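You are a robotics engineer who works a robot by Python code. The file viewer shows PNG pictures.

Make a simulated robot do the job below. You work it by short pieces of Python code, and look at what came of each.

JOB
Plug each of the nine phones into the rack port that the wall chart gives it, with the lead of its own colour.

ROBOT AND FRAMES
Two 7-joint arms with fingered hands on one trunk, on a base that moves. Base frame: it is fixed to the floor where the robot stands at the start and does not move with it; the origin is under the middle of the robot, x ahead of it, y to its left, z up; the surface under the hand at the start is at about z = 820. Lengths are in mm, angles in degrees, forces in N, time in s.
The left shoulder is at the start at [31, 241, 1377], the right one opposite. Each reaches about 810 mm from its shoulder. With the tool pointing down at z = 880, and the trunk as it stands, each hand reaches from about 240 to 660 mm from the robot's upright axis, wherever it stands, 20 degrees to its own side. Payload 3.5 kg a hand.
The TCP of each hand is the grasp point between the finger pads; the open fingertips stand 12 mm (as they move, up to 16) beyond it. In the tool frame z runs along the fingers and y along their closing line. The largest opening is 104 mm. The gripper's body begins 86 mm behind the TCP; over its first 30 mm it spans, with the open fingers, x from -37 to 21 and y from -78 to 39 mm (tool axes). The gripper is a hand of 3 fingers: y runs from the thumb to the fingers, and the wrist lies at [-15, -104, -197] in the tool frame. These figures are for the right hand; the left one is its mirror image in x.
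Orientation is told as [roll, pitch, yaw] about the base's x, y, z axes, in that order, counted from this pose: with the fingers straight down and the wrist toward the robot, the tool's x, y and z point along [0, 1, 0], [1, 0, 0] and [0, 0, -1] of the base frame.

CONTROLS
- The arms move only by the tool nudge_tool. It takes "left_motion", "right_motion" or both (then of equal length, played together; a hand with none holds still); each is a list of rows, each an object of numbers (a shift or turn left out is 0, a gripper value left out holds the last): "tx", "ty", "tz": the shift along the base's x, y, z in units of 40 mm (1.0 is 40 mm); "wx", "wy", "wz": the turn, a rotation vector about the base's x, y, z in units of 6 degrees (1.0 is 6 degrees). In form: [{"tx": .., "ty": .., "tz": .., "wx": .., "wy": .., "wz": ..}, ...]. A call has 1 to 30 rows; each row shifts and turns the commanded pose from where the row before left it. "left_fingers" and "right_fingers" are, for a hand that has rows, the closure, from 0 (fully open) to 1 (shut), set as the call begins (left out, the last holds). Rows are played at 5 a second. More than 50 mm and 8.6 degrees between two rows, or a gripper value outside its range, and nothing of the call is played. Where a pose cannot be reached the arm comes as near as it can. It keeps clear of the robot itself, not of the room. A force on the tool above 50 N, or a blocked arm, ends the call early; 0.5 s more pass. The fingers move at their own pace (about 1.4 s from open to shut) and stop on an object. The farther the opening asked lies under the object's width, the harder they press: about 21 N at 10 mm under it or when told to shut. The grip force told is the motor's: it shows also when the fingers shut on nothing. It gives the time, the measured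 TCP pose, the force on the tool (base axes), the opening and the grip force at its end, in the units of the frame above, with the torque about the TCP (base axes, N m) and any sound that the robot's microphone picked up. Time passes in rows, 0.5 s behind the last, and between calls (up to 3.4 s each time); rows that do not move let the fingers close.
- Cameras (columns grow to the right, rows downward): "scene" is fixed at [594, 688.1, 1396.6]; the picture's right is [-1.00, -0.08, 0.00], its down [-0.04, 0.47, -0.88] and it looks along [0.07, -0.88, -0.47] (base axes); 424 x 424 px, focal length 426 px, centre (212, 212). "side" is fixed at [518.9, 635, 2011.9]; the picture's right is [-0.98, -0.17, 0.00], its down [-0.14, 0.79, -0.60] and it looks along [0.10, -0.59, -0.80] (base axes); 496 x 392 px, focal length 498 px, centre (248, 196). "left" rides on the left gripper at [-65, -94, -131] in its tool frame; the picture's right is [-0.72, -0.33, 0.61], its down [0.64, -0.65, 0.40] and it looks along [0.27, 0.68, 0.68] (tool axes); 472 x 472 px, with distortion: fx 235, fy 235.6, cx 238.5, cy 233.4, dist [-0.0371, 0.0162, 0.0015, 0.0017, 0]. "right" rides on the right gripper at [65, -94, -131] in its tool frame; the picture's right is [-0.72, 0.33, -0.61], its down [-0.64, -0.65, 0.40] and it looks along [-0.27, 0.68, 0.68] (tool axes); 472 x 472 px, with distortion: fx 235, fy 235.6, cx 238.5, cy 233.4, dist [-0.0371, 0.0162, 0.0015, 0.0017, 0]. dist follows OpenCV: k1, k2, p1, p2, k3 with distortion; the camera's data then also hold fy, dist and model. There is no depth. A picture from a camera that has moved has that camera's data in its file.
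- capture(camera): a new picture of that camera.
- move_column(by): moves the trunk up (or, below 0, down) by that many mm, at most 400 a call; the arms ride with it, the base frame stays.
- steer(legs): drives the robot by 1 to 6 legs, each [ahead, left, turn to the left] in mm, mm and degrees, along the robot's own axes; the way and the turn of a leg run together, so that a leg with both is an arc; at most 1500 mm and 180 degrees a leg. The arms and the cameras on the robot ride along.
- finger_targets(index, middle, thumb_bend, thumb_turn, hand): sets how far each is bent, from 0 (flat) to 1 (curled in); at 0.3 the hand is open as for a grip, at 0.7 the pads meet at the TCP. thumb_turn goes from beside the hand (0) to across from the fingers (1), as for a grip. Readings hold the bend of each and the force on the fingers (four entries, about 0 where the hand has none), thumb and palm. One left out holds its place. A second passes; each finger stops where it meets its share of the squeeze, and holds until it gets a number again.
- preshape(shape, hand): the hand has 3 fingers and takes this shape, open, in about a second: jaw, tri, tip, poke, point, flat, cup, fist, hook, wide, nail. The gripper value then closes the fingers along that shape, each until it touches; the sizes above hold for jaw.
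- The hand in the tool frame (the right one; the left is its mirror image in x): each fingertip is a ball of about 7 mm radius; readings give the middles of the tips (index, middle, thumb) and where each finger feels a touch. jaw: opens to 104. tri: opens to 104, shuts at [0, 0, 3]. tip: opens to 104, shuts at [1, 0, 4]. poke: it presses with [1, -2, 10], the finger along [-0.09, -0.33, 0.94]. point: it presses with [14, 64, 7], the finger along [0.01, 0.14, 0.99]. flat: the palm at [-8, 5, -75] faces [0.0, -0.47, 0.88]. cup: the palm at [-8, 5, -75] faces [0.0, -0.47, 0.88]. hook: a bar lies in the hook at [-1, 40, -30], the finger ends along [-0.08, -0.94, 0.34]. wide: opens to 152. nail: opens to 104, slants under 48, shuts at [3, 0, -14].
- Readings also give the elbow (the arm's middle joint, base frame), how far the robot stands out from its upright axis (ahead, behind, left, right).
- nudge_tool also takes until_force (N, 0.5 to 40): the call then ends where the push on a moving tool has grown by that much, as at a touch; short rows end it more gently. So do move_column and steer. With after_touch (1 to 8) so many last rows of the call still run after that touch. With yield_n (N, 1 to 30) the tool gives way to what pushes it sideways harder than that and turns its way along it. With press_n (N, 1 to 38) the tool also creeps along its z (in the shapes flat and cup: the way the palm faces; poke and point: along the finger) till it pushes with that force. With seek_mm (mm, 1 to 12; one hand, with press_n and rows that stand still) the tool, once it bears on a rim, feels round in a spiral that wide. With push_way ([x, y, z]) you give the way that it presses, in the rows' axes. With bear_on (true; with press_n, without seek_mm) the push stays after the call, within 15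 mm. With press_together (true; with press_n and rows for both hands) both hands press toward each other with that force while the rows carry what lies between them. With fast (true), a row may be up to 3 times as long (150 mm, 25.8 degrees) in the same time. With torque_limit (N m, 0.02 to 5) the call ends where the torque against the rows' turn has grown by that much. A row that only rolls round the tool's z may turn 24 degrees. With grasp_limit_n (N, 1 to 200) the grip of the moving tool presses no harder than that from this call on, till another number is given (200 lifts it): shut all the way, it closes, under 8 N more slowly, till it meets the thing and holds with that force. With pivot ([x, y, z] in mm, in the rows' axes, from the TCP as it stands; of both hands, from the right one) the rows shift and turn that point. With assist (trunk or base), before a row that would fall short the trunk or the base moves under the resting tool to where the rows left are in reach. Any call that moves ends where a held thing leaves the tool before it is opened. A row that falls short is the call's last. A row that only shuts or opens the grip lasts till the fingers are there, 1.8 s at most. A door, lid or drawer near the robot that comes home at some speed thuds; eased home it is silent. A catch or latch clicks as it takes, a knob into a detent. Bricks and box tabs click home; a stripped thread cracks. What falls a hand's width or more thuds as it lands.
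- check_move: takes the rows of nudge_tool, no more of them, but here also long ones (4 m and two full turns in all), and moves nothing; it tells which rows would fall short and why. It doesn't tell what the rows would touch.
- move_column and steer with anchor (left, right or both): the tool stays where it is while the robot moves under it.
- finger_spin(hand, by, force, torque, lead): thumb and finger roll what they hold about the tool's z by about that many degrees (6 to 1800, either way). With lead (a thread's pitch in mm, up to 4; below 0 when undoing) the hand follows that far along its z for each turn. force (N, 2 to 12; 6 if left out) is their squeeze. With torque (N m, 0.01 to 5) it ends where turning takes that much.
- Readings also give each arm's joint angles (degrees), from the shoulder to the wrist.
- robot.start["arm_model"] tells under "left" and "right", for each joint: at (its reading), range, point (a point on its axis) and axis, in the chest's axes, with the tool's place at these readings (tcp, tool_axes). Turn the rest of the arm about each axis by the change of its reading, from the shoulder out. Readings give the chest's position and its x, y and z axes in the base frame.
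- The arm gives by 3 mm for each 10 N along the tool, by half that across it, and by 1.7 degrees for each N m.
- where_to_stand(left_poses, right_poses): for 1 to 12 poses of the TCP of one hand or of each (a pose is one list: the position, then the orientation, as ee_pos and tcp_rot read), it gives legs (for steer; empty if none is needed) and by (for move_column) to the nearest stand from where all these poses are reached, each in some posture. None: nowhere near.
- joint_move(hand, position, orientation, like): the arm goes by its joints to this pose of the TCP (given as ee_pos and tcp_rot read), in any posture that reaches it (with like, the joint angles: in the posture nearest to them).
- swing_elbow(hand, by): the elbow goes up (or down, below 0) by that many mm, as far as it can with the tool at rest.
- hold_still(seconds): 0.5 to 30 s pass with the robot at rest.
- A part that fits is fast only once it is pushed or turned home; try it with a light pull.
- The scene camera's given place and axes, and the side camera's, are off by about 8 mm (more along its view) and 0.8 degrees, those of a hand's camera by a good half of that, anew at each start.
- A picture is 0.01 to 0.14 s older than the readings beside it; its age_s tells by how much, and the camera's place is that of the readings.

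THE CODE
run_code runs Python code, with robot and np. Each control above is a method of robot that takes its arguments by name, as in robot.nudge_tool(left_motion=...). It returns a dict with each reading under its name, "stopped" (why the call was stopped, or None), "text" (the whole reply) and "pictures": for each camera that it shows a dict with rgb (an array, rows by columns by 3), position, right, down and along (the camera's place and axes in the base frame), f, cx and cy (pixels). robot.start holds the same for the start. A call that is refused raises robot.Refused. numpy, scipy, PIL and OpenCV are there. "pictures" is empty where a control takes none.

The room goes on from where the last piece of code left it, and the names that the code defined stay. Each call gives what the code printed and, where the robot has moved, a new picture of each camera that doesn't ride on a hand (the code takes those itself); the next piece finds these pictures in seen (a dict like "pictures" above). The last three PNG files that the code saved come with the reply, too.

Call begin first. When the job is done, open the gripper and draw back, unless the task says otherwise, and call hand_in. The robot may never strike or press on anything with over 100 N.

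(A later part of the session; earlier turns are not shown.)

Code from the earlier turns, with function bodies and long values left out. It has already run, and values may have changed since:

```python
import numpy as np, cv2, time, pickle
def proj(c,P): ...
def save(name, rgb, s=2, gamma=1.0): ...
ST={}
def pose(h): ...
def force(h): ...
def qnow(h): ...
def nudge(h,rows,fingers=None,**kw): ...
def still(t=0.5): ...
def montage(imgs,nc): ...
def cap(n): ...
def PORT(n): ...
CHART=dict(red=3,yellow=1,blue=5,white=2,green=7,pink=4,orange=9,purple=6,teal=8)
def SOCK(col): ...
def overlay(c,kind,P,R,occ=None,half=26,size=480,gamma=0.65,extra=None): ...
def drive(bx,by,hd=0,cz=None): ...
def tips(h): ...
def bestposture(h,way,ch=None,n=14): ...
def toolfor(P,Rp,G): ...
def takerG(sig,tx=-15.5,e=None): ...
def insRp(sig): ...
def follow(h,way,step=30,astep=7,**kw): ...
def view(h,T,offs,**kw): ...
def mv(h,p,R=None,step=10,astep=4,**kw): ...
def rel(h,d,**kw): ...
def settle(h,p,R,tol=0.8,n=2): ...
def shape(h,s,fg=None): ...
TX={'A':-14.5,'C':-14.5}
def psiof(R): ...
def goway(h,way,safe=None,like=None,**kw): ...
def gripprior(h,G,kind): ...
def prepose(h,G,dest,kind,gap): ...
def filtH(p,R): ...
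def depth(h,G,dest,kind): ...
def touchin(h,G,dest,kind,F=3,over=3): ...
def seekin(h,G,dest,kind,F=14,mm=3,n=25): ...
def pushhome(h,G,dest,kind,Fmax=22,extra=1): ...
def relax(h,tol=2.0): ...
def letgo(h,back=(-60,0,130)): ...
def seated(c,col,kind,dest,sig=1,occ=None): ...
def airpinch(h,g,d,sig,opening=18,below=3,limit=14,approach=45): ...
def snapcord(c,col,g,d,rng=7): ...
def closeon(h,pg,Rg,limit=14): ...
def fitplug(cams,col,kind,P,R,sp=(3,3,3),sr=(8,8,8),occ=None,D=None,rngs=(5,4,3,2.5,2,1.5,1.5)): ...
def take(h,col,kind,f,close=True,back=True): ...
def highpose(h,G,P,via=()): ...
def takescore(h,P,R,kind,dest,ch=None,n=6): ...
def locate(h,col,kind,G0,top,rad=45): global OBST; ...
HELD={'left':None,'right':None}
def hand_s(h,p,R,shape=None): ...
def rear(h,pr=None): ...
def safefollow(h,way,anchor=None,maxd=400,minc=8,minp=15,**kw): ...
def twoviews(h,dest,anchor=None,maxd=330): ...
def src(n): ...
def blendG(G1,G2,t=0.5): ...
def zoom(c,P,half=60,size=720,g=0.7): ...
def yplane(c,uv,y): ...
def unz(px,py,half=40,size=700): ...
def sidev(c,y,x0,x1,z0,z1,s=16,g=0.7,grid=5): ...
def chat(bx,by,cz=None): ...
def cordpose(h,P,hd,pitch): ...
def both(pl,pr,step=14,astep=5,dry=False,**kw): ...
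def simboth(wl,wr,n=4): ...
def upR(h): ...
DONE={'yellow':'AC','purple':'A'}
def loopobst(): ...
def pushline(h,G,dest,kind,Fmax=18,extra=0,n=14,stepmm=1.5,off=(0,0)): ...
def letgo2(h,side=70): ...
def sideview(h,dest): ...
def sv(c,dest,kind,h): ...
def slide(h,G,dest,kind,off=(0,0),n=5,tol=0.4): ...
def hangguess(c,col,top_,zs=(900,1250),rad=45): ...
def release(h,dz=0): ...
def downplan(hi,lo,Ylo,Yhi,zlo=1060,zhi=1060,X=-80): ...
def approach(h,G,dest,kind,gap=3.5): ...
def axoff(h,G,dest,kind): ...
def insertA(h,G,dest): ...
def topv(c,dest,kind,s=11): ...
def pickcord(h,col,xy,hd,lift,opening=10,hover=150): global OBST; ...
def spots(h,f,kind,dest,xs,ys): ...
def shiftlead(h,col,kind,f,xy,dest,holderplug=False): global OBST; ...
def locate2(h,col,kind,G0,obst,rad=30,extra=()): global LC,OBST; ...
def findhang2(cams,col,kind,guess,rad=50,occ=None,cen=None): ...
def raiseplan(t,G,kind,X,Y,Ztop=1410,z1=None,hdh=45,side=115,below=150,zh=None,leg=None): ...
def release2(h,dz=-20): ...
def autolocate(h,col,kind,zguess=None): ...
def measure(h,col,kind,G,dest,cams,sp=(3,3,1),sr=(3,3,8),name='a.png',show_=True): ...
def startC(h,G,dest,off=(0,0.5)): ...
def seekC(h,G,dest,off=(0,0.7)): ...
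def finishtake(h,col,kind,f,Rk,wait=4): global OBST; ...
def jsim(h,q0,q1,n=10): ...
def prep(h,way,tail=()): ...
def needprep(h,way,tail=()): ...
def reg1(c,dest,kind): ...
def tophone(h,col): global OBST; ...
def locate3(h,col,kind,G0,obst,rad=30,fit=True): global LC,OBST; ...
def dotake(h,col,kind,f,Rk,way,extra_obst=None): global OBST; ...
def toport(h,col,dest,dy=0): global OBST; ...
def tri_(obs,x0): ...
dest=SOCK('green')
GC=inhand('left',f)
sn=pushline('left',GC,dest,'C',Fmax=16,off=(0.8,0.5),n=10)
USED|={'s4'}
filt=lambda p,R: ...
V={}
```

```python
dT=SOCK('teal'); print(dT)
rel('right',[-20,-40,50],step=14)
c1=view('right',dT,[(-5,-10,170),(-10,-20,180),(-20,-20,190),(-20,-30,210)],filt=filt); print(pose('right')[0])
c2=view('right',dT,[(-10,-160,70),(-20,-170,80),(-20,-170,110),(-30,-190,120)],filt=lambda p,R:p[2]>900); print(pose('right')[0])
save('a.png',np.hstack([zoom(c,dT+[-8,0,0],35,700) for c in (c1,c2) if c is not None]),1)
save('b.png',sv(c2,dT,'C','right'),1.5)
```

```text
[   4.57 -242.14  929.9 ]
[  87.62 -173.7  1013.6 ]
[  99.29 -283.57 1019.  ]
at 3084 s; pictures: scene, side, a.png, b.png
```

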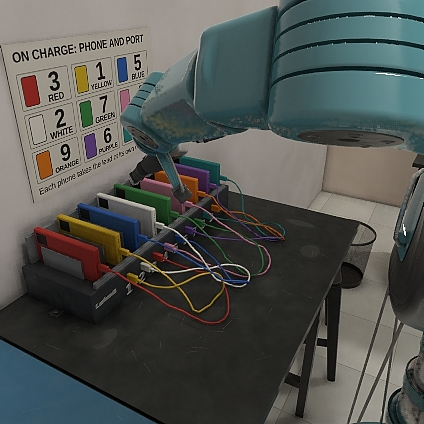

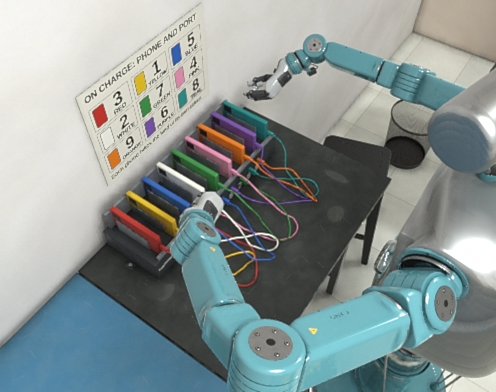

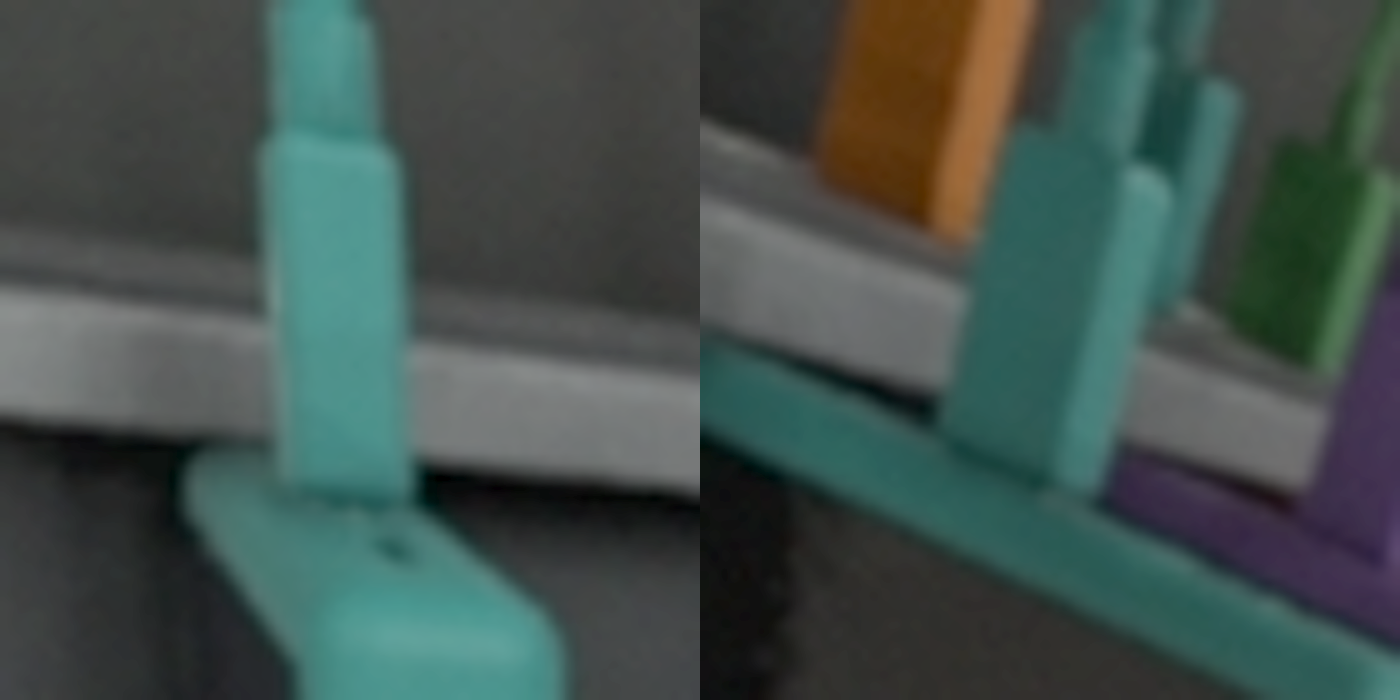

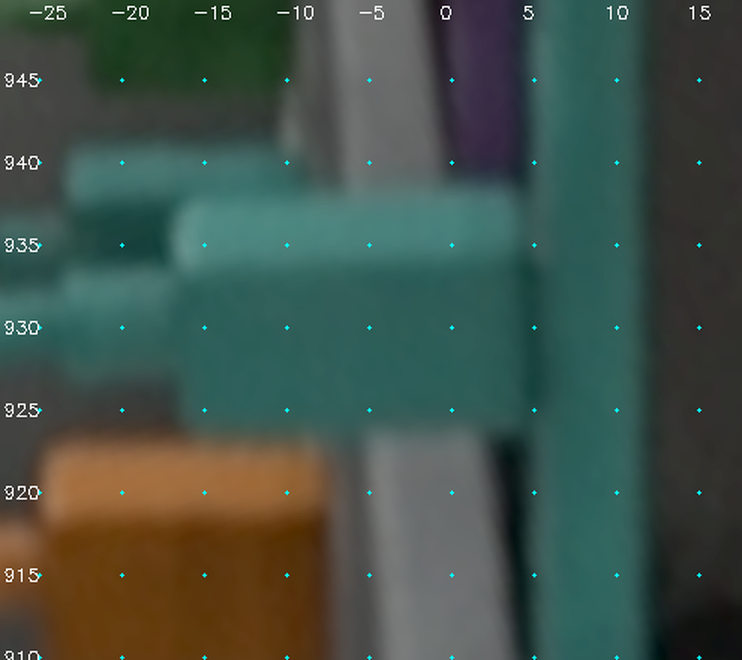

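```python
cols=['teal','purple','orange','pink','green','white','blue','yellow','red']
rel('right',[-10,0,30],step=14)
TV={}
c=view('right',SOCK('teal'),[(-25,0,165),(-25,-10,175),(-25,-10,190)],filt=filt); TV['teal']=c; p0,R0v=pose('right'); print(p0,c['position'] if 'position' in c else c.keys())
mv('left',pose('left')[0]+[-40,120,30],step=15)
for col in cols[1:5]:
    mv('right',p0+SOCK(col)-SOCK('teal'),R0v,step=12); still(0.6); TV[col]=cap('right')
save('a.png',np.hstack([zoom(TV[k],SOCK(k)+[-6,0,5],22,380) for k in cols[:5]]),1)
```

```text
[  93.61 -178.88 1012.4 ] [ -21.9  -256.06 1121.85]
at 3096 s; pictures: scene, side, a.png
```

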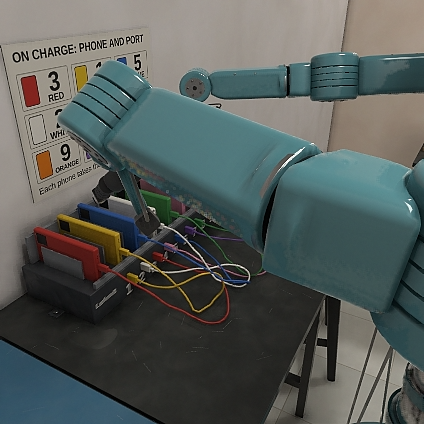

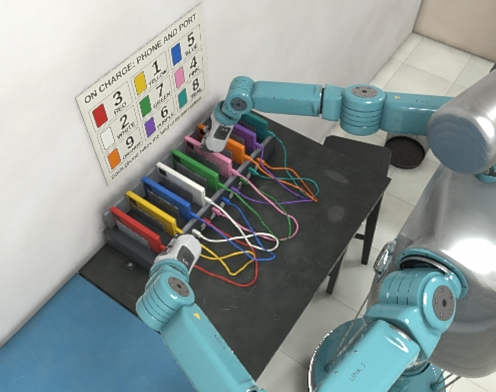

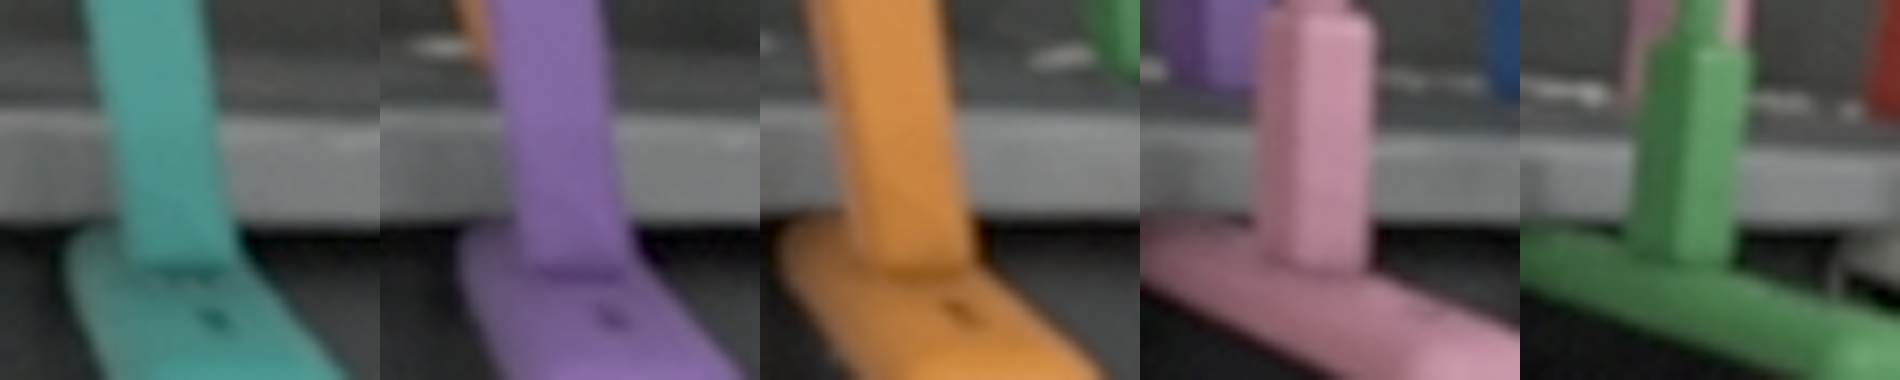

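```python
print(pose('right')[0],(p0+SOCK('green')-SOCK('teal')).round(),force('right').round(1),qnow('right').round(),pose('left')[0],force('left').round(1))
for k in cols[:5]: print(k,(TV[k]['position']-SOCK(k)).round())
print(ST['text'][:1500])
```

```text
[  90.14  -65.05 1011.5 ] [  95.   61. 1012.] [-0.4  0.4  0.4] [  89.  -16.  -77.    9.   76.  -57. -108.] [-123.72  326.5  1152.7 ] [ 0.2 -0.8 -0.2]
teal [-26. -14. 192.]
purple [-27. -14. 192.]
orange [-29. -27. 190.]
pink [-29. -83. 192.]
green [ -30. -142.  192.]
clock: 3096.3
left_ee_pos: [768.2, 182.2, 1152.7]
left_tcp_rot: [44.8, -3.3, -116.7]
left_wrist_force: [-0.1, -0.8, -0.2]
left_mean force: [-0.26, 0.22, -0.09]
left_torque: [-0.02, -0.01, 0.02]
left_grip_width: 21.3
left_gripper_force: 0.1
left_shape: tip
left_bend: [0.63, 0.93, 0.62, 1.0]
left_finger forces: [0.0, 0.0, 0.0, 0.0, 0.0, 0.1]
left_fingertips: [[0.3, 15.9, 4.4], [9.2, -4.3, -47.9], [-0.2, -18.2, 3.1]]
left_joint angles: [138.6, 85.6, -128.4, 104.1, -47.2, 48.0, 76.6]
left_elbow: [478.4, 508.7, 1274.4]
right_ee_pos: [800.2, -262.8, 1011.5]
right_tcp_rot: [-37.7, 38.3, 83.9]
right_wrist_force: [-0.2, 0.5, 0.4]
right_mean force: [-0.1, -0.03, 0.35]
right_torque: [0.01, 0.01, 0.0]
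right_grip_width: 20.3
right_gripper_force: 0.0
right_shape: tip
right_bend: [0.62, 0.93, 0.63, 1.0]
right_finger forces: [0.0, 0.0, 0.0, 0.0, 0.0, 0.0]
right_fingertips: [[-0.7, 17.8, 3.4], [-9.2, -4.6, -47.1], [-0.2, -18.0, 3.3]]
right_joint angles: [88.8, -15.5, -76.7, 9.1, 76.2, -56.6, -108.2]
right_elbow: [417.7, -204.1, 1231.7]
trunk travel left (down, up): [-351.0, 403.0]
robot x, y, heading: [169.2, 58.0, -24.6]
stands out: [729.0, 240.0, 599.0, 305.0]
chest position: [195.9, 41.1, 1258.6]
chest axes: [[0.9071, -0.4112, -0.0896], [0.4128, 0.9108, 0.0], [0.0816, -0.037, 0.996]]
at 3096 s; pictures: none, as the robot has not moved
```

```python
mv('right',np.array([60,-170,1050.]),step=12); mv('right',np.array([-30,-300,1110.]),step=14); print(pose('right')[0],qnow('right').round())
OBST=loopobst()
for col in ['red','yellow','blue','white','green','pink']:
    c=view('left',SOCK(col),[(-25,10,185),(-25,15,195),(-30,20,210),(-30,40,210)],filt=filt); TV[col]=c
    print(col,None if c is None else (c['position']-SOCK(col)).round(),pose('left')[0])
ks=[k for k in ['red','yellow','blue','white','green','pink'] if TV[k] is not None]
save('a.png',montage([zoom(TV[k],SOCK(k)+[-6,0,5],22,400) for k in ks],3),1)
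save('b.png',montage([zoom(TV[k],SOCK(k)+[-15,0,-40],90,500) for k in ks],3),1)
```

```text
[ -29.42 -300.21 1111.4 ] [ 88.  50. -71.  96.  78. -75. -86.]
red [-31.  16. 182.] [ 103.77  187.39 1005.7 ]
yellow [-31.  13. 186.] [ 100.93  125.2  1008.4 ]
blue [-29.  21. 192.] [  88.21   46.85 1016.7 ]
white [-28.  20. 195.] [  63.51  -34.88 1016.  ]
green [-27.  21. 194.] [  34.37 -108.31 1015.3 ]
pink [-30.  26. 207.] [  -1.18 -173.   1026.2 ]
at 3116 s; pictures: scene, side, a.png, b.png
```

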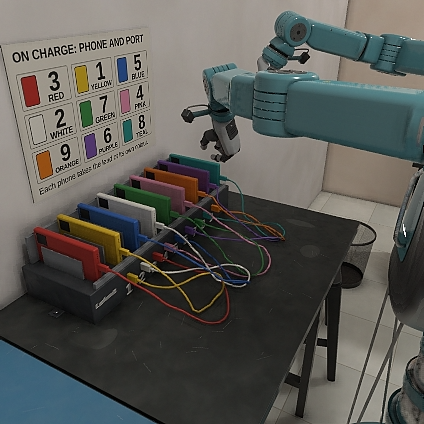

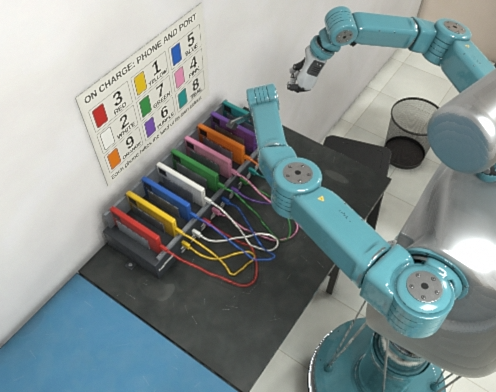

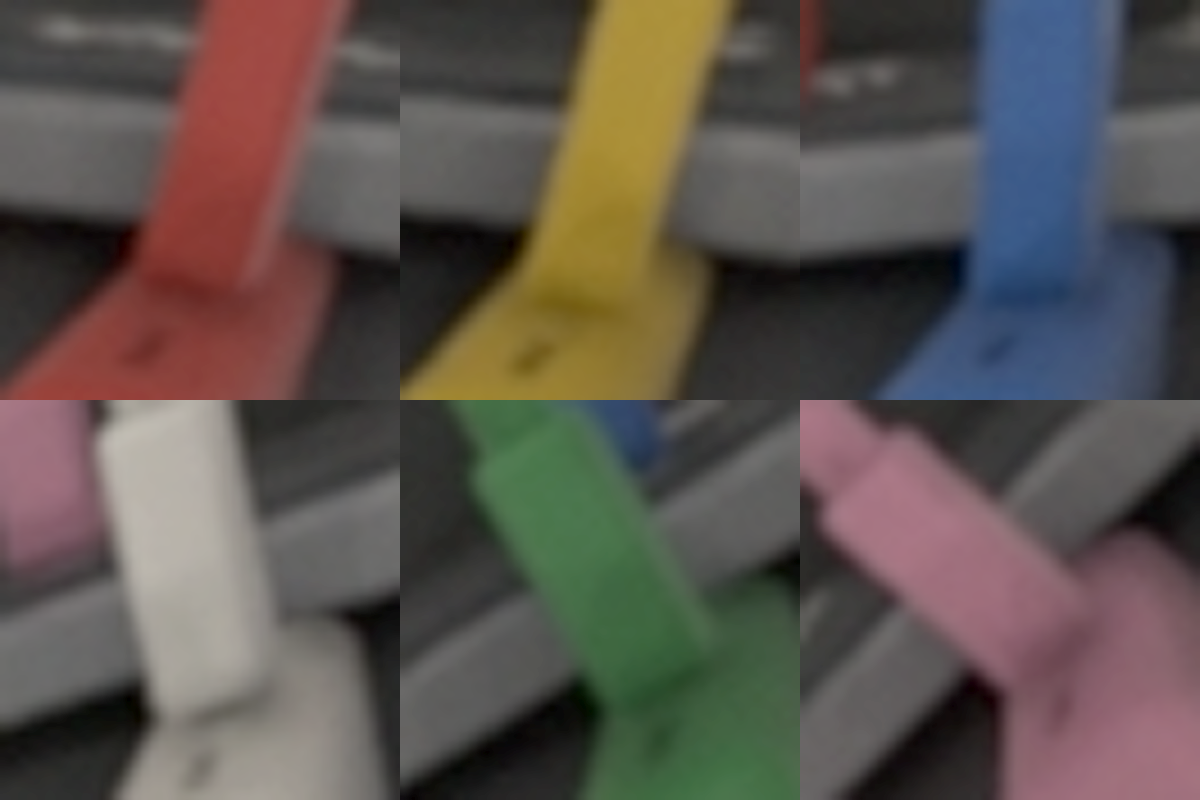

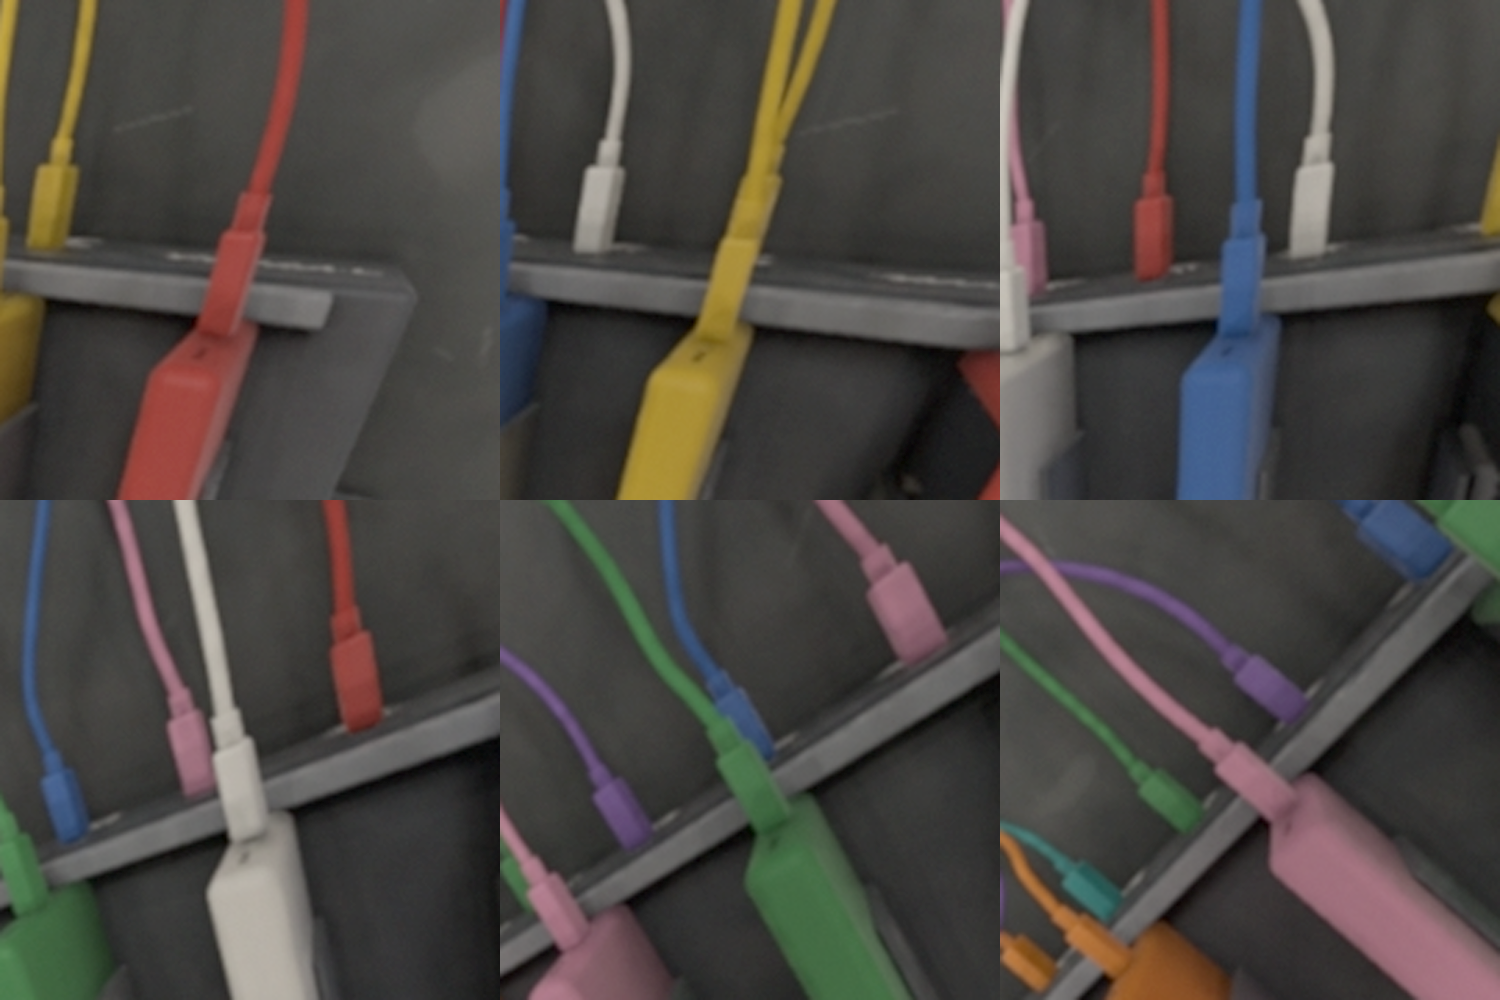

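```python
rel('left',[-40,60,70],step=14); rel('left',[-60,200,20],step=16); print(pose('left')[0])
drive(-617,-130)
dest=SOCK('teal'); G=takerG(-1,TX['C']); Ri=insRp(-1); p,Rt=toolfor(dest+[-1,0,0],Ri,G)
way=[(p+[-45,0,110],Rt),(p+[-15,0,45],Rt),(p,Rt)]
print(p.round(1),Rt.round(2),G)
print(needprep('right',way), bestposture('right',way,n=8)[0], pose('right'),qnow('right').round())
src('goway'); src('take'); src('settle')
```

```text
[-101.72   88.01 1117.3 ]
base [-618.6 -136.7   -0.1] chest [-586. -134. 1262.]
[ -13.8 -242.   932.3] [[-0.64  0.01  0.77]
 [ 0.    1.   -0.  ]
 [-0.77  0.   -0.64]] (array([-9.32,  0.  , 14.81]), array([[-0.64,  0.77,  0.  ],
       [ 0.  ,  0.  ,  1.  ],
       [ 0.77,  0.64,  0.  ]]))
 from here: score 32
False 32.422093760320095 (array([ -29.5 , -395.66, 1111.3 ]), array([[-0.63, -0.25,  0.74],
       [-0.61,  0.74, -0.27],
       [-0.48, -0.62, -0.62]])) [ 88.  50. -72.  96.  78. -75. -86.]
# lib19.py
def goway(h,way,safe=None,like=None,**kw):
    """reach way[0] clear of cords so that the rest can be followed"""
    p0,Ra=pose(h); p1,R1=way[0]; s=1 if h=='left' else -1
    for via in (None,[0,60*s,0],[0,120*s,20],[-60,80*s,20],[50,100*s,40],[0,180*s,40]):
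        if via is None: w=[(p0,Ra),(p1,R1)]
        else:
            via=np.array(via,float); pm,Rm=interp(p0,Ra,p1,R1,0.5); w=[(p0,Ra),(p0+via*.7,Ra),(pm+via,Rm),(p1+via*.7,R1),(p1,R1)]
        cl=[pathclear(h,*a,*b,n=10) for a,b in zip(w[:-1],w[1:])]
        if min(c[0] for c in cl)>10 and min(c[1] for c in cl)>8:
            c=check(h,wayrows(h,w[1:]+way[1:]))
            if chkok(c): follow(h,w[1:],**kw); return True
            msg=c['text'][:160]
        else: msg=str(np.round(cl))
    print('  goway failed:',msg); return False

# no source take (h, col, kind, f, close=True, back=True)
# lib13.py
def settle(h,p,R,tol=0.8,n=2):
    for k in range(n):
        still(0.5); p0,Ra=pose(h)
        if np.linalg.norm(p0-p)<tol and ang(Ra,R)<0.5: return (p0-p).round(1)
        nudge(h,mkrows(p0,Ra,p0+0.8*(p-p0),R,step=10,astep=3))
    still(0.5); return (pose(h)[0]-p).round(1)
at 3123 s; pictures: scene, side
```

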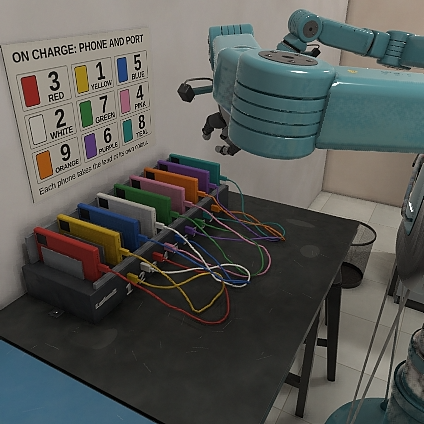

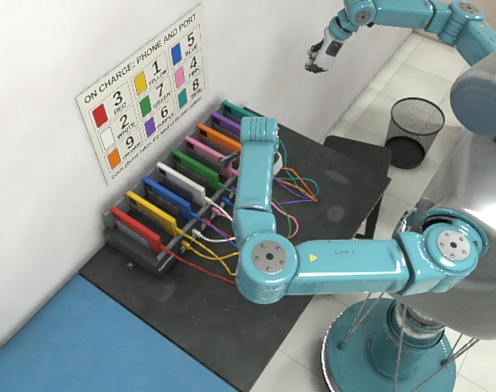

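```python
OBST=np.zeros((0,4)); shape('right','tip',0.78)
print(goway('right',way,step=12))
r=follow('right',way[1:2],step=8,until_force=3); print(r['stopped'])
r=mv('right',p+[-6,0,22],Rt,step=5,until_force=3); print(r['stopped'],settle('right',p+[-6,0,22],Rt),force('right').round(1))
OBST=loopobst(); cs=twoviews('left',dest); print(len(cs))
ims=[overlay(k,'C',dest+[-1,0,0],Ri,None,half=45,size=500,extra=tips('right')) for k in cs+[cap('right')]]
save('a.png',np.hstack(ims),1); print(tips('right').round(1))
```

```text
True
None
None [ 0.4  0.8 -0.3] [ 0.9 -0.6  0. ]
2
[[ -15.9 -222.7  951.8]
 [ -49.2 -246.   991.3]
 [ -16.1 -261.9  953.3]]
at 3141 s; pictures: scene, side, a.png
```

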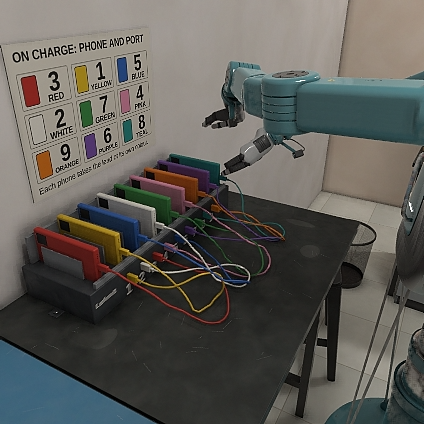

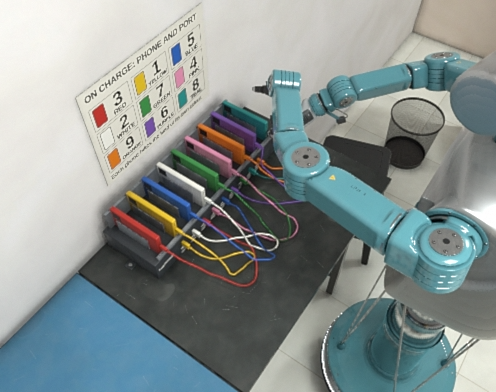

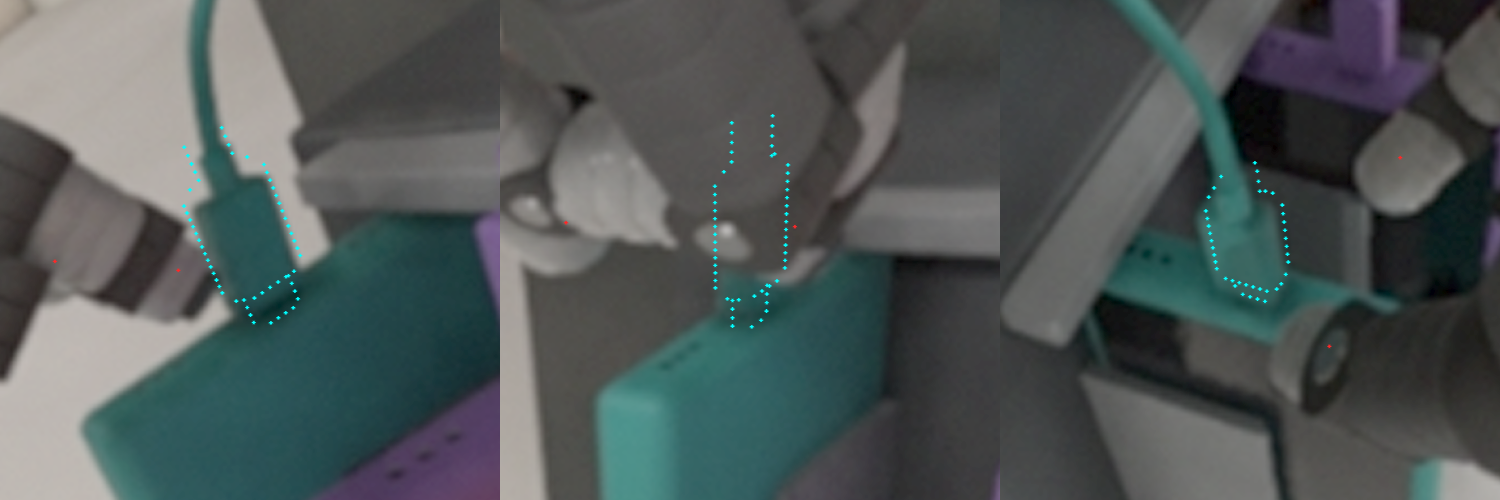

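```python
OBST=np.zeros((0,4)); pg=p+[0.5,0,-0.3]
r=mv('right',pg,Rt,step=4,until_force=3); print(r['stopped'],settle('right',pg,Rt),force('right').round(1))
r=nudge('right',[{}]*4,fingers=0.88); r=nudge('right',[{}]*8,fingers=1.0,grasp_limit_n=200)
print(ST['right_grip_width'],ST['right_gripper_force'],r.get('right_touch'),force('right').round(1),r.get('heard'),tips('right').round(1))
c=cap('left'); c2=cap('right')
save('a.png',np.hstack([zoom(c,dest+[-8,0,0],40,600),zoom(c2,dest+[-8,0,0],40,600)]),1)
```

```text
None [0.8 0.6 0.3] [ 0.5 -0.1  0.8]
1.3 20.8 [[0.7, 4.4, 3.8], None, [-0.6, -3.1, 3.2]] [-2.2 -0.1  0.5] None [[ -12.2 -233.7  929.7]
 [ -54.  -243.4  977.3]
 [ -10.8 -248.   931.8]]
at 3149 s; pictures: scene, side, a.png
```

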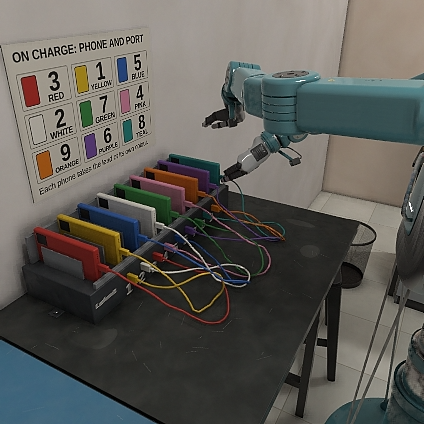

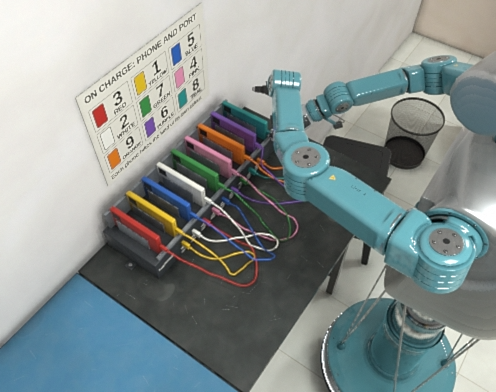

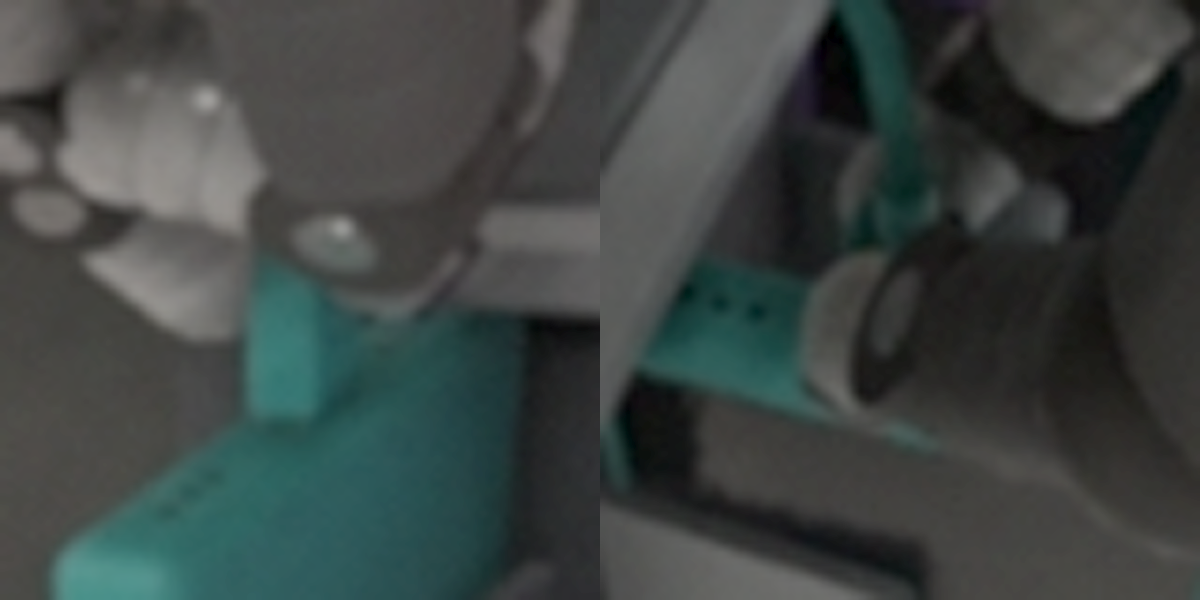

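```python
ds=[]
for k in range(3): still(0.5); ds.append(depth('right',G,dest,'C'))
d=np.mean(ds,0); print(d)
sn=pushline('right',G,dest,'C',Fmax=13,off=(d[1],d[2]),n=8); print(sn)
still(0.5); c=cap('left'); save('a.png',zoom(c,dest+[-8,0,0],40,600),1)
```

```text
[5.07 1.13 0.8 ]
    [7.2, 1.0, -0.5] [-3.4, 0.1, -0.4] 
    [8.4, 0.8, -0.1] [-5.9, 0.6, 0.3] 
    [9.4, -0.6, 0.5] [-9.2, 1.5, 0.0] 
    [9.7, -0.1, 0.4] [-11.7, -0.4, 0.7] 
    [10.9, 2.7, 0.3] [-13.3, -0.5, -0.3] 
False
at 3157 s; pictures: scene, side, a.png
```

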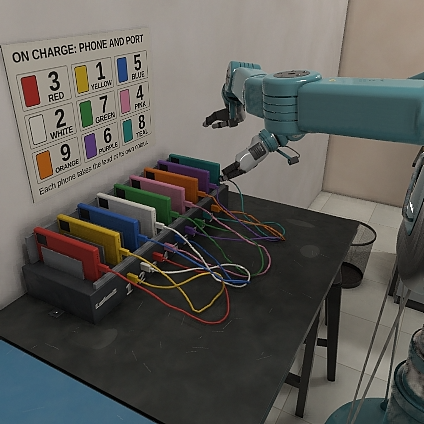

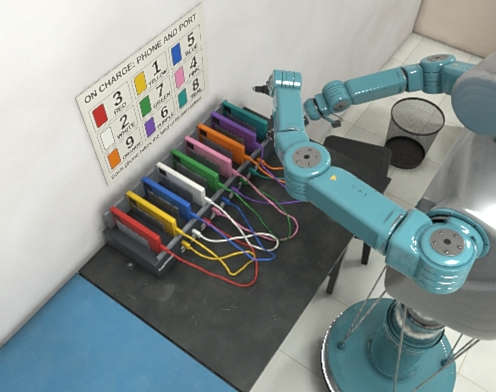

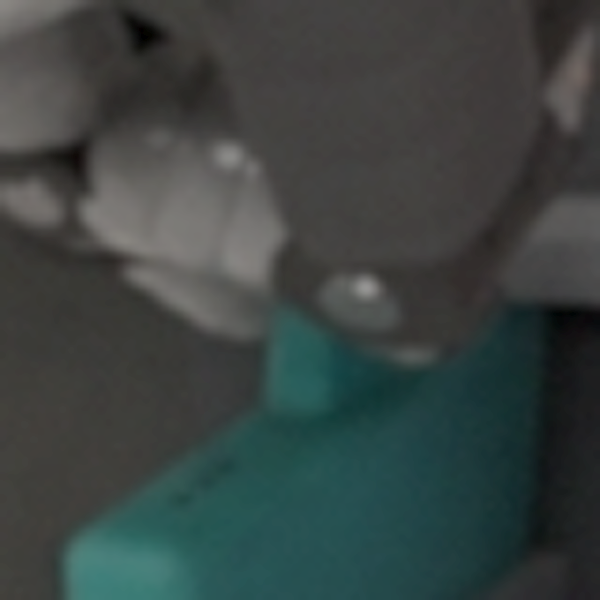

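```python
print(relax('right')); OBST=np.zeros((0,4)); rel('left',[-10,30,60],step=12); rel('left',[-80,220,30],step=15)
HELD['right']=(G,'C'); letgo2('right',60); HELD['right']=None
OBST=loopobst()
ca=view('right',np.array([-10,-190,900.]),[(-60,-20,190),(-60,-40,200),(-70,-20,220)],filt=filt)
cb=view('right',SOCK('teal'),[(-25,0,165),(-25,-10,175),(-25,-10,190)],filt=filt); print((cb['position']-SOCK('teal')).round())
save('a.png',np.hstack([zoom(k,SOCK('teal')+[-6,0,5],22,420) for k in (V[-190],ca,TV['teal'],cb)]),1)
```

```text
[-1.2  0.4 -1.3]
[-27. -14. 191.]
at 3178 s; pictures: scene, side, a.png
```

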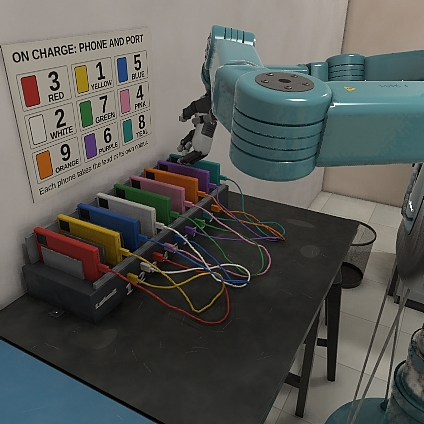

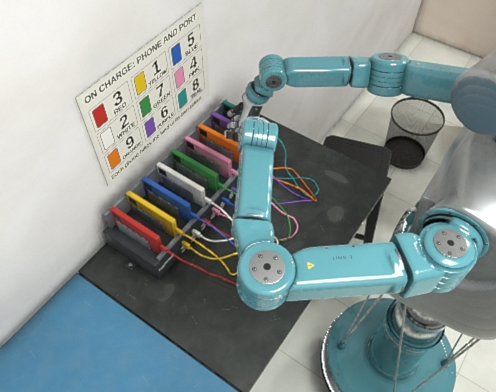

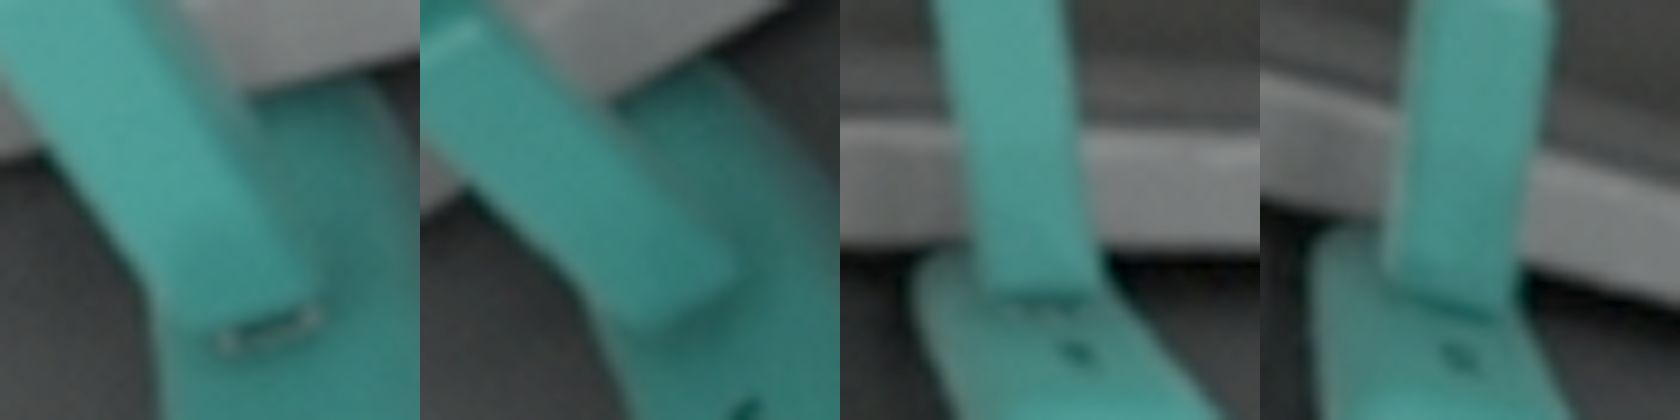

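```python
inv={v:k for k,v in CHART.items()}; AV={}
rel('right',[-20,0,30],step=12)
for n in (9,8,7,6):
    c=view('right',PORT(n),[(-35,-30,235),(-40,-35,250),(-45,-45,260),(-45,-70,260)],filt=filt); AV[n]=c
    print(n,None if c is None else (c['position']-PORT(n)).round())
p_=pose('right')[0]; mv('right',np.array([p_[0]-20,p_[1]-40,1070.]),step=14); mv('right',np.array([-40,-380,1120.]),step=16)
p_=pose('left')[0]; print(p_)
drive(-617,-10)
for n in (1,2,3,4,5):
    c=view('left',PORT(n),[(-35,25,235),(-40,30,250),(-45,45,260),(-45,70,260)],filt=filt); AV[n]=c
    print(n,None if c is None else (c['position']-PORT(n)).round())
save('a.png',montage([zoom(AV[n],PORT(n)+[-12,0,2],24,330) for n in range(1,10) if AV[n] is not None],5),1)
for n in range(1,10):
    if AV[n] is not None: print(n,inv[n],end=' '); seated(AV[n],inv[n],'A',PORT(n))
```

```text
9 [-42. -39. 251.]
8 [-46. -76. 261.]
7 [-47. -73. 262.]
no view {'env': 16, 'pair': 63, 'ik': 20}
6 None
[ -45.56  -12.66 1154.6 ]
base [-618.    -6.5    0.3] chest [-584.   -5. 1260.]
1 [-46.  34. 248.]
2 [-44.  35. 250.]
3 [-45.  35. 247.]
4 [-44.  35. 250.]
5 [-50.  50. 258.]
1 yellow  seated? front-dest [-3.9  0.1 -0. ] q 0.14
2 white  seated? front-dest [ 3.7 -0.2  0. ] q 0.53
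3 red  seated? front-dest [ 0.2 -0.1  0. ] q 0.59
4 pink  seated? front-dest [ 0.9 -0.2  0. ] q 0.4
5 blue  seated? front-dest [ 0.2 -0.1  0. ] q 0.62
7 green  seated? front-dest [-0.4 -0.2 -0.1] q 0.37
8 teal  seated? front-dest [ 0. -0. -0.] q 0.08
9 orange  seated? front-dest [-5.9 -0.1 -0. ] q 0.12
at 3201 s; pictures: scene, side, a.png
```

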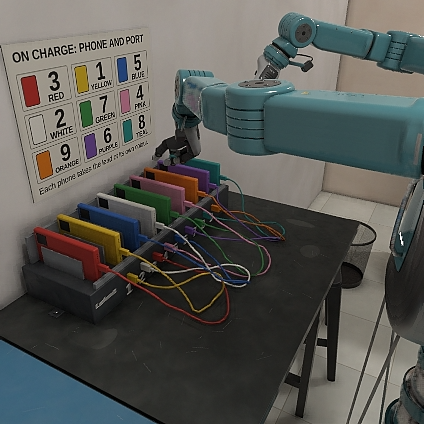

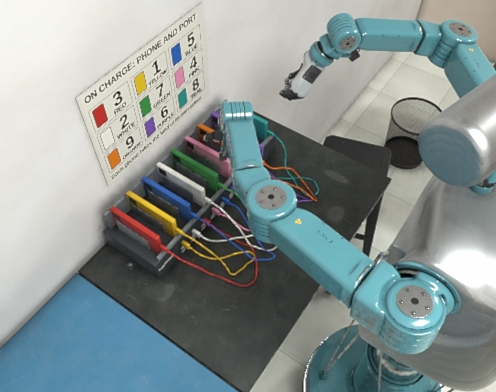

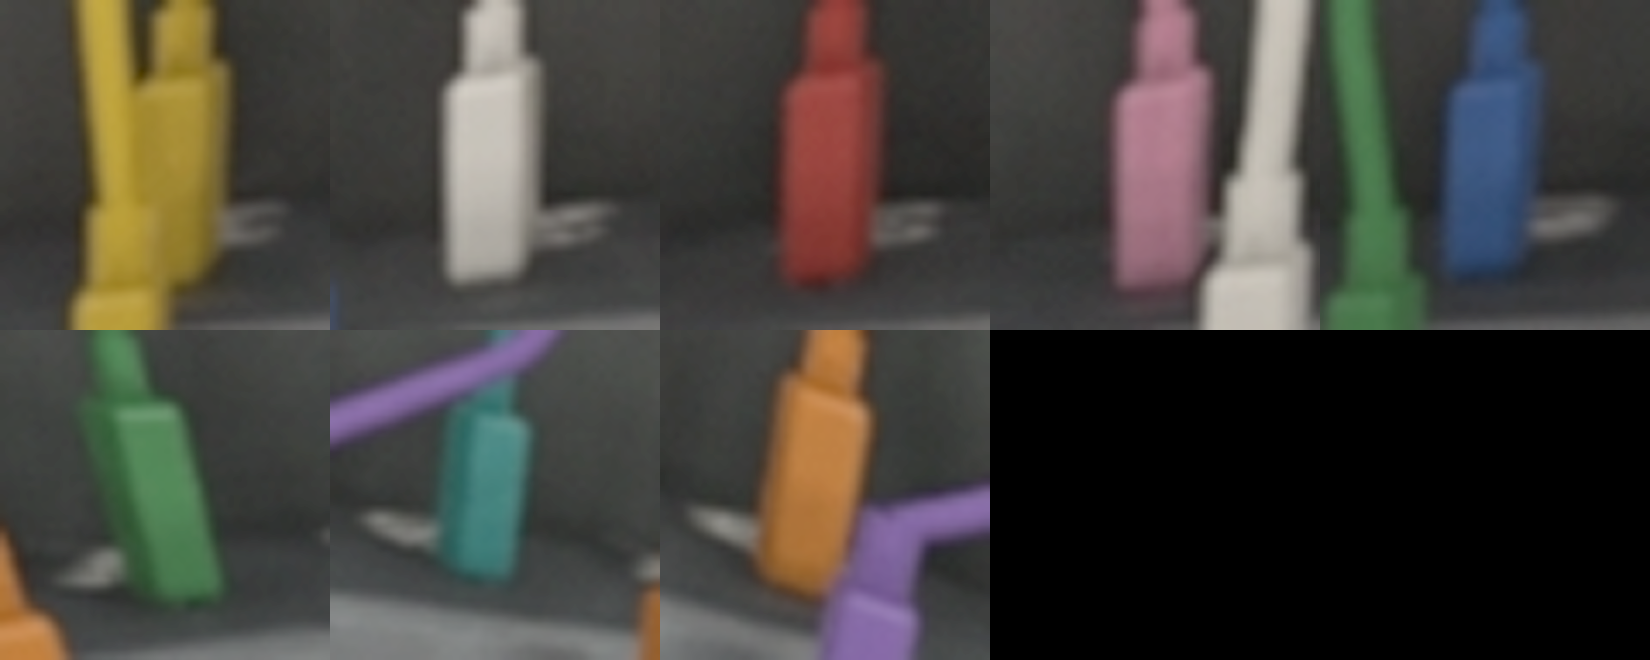

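```python
c=view('left',PORT(6),[(-45,10,260),(-45,25,260),(-45,45,260),(-45,70,260)],filt=filt); AV[6]=c; print(None if c is None else (c['position']-PORT(6)).round())
def rect(c,y0,y1,z=875.5,x0=-42,x1=6,s=7):
    ys=np.arange(y1,y0,-1/s); xs=np.arange(x1,x0,-1/s); X,Y=np.meshgrid(xs,ys,indexing='ij')
    P=np.stack([X,Y,np.full_like(X,z)],-1).reshape(-1,3); uv=np.array(proj(c,P)).reshape(X.shape+(2,)).astype(np.float32)
    im=cv2.remap(c['rgb'],uv[...,0],uv[...,1],cv2.INTER_CUBIC); im=(255*(im/255.)**0.7).astype(np.uint8).copy()
    for x in (-4.5,-28.5):
        r_=int((x1-x)*s); im[r_,::4]=(0,255,255)
    return im
row=np.hstack([rect(AV[n],PORT(n)[1]-13,PORT(n)[1]+13) for n in range(1,10) if AV[n] is not None])
row2=np.hstack([rect(k,PORT(n)[1]-13,PORT(n)[1]+13) for n,k in ((1,TV['red']),(2,TV['yellow']),(3,TV['blue']),(4,TV['green']),(5,V[-70]),(6,TV['green']),(7,V[-70]),(8,V[-190]),(9,V[-190]))])
save('a.png',np.vstack([row,row2]) if row.shape==row2.shape else row,1)
```

```text
[-47.  74. 258.]
at 3203 s; pictures: scene, side, a.png
```

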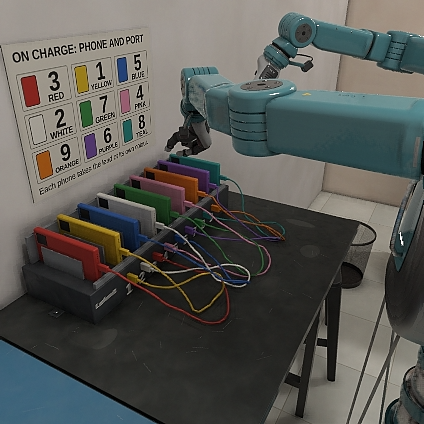

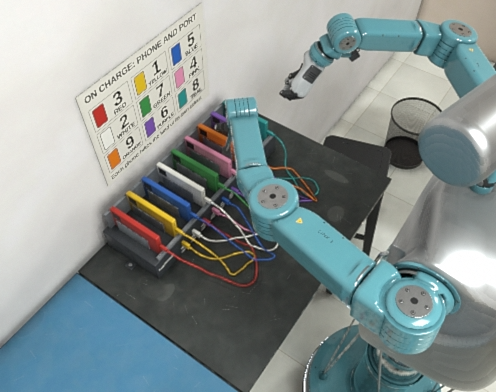

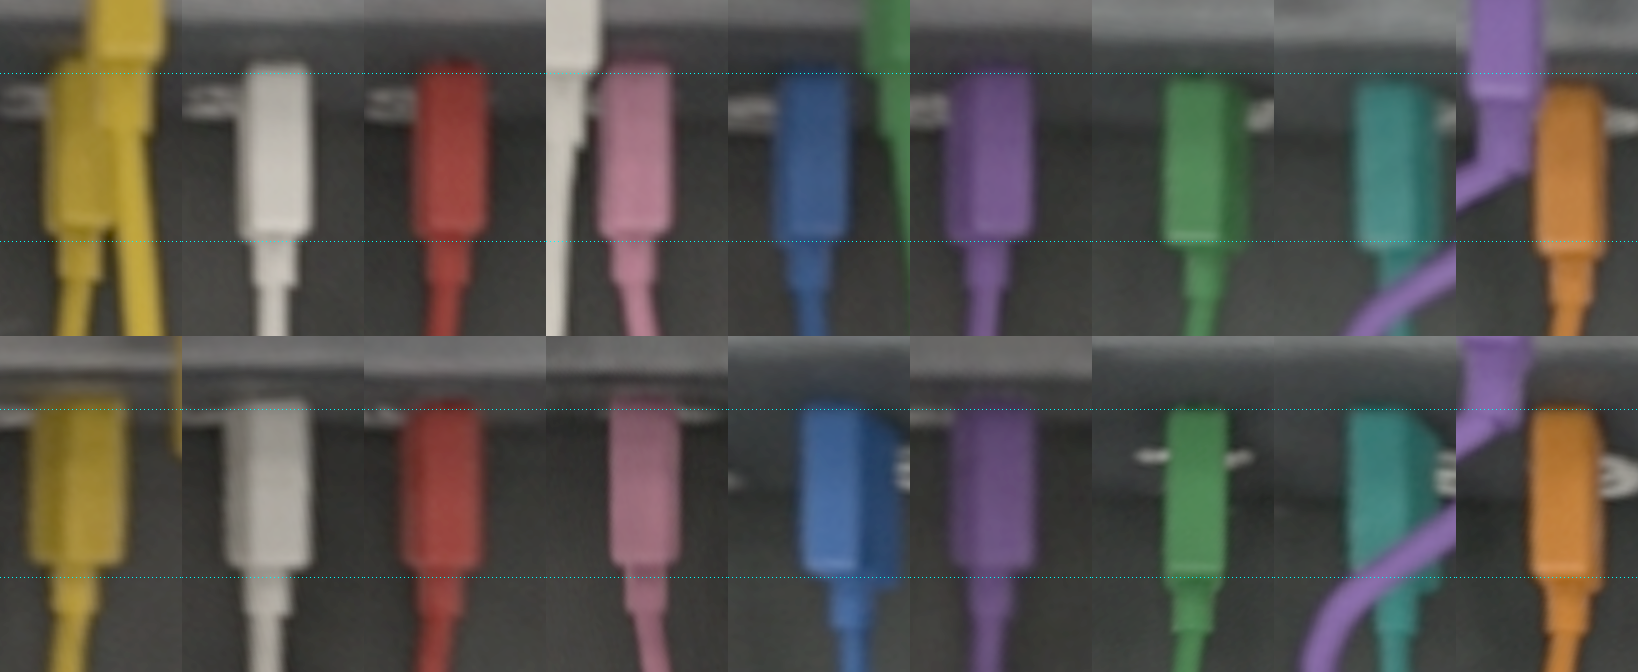

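```python
OBST=loopobst()
rel('left',[-30,30,70],step=14)
p_=pose('left')[0]; mv('left',np.array([-90,160,1150.]),step=16)
drive(-720,-10)
c=view('left',np.array([0,0,930.]),[(-330,20,230),(-320,60,250),(-300,80,280),(-280,100,300)],filt=lambda p,R:p[2]>1020)
if c is not None:
    def rectv(c,xp,y0,y1,z0,z1,s):
        ys=np.arange(y1,y0,-1/s); zs=np.arange(z1,z0,-1/s); Z,Y=np.meshgrid(zs,ys,indexing='ij')
        P=np.stack([np.full_like(Z,xp),Y,Z],-1).reshape(-1,3); uv=np.array(proj(c,P)).reshape(Z.shape+(2,)).astype(np.float32)
        return (255*(cv2.remap(c['rgb'],uv[...,0],uv[...,1],cv2.INTER_CUBIC)/255.)**0.8).astype(np.uint8)
    save('a.png',rectv(c,-4,-310,310,790,1030,2.4),1); save('b.png',c['rgb'],2)
print(pose('left')[0],pose('right')[0])
```

```text
base [-719.7  -10.2    0.1] chest [-688.  -10. 1263.]
[-209.81  -38.59 1091.  ] [-142.19 -256.15 1118.6 ]
at 3214 s; pictures: scene, side, a.png, b.png
```

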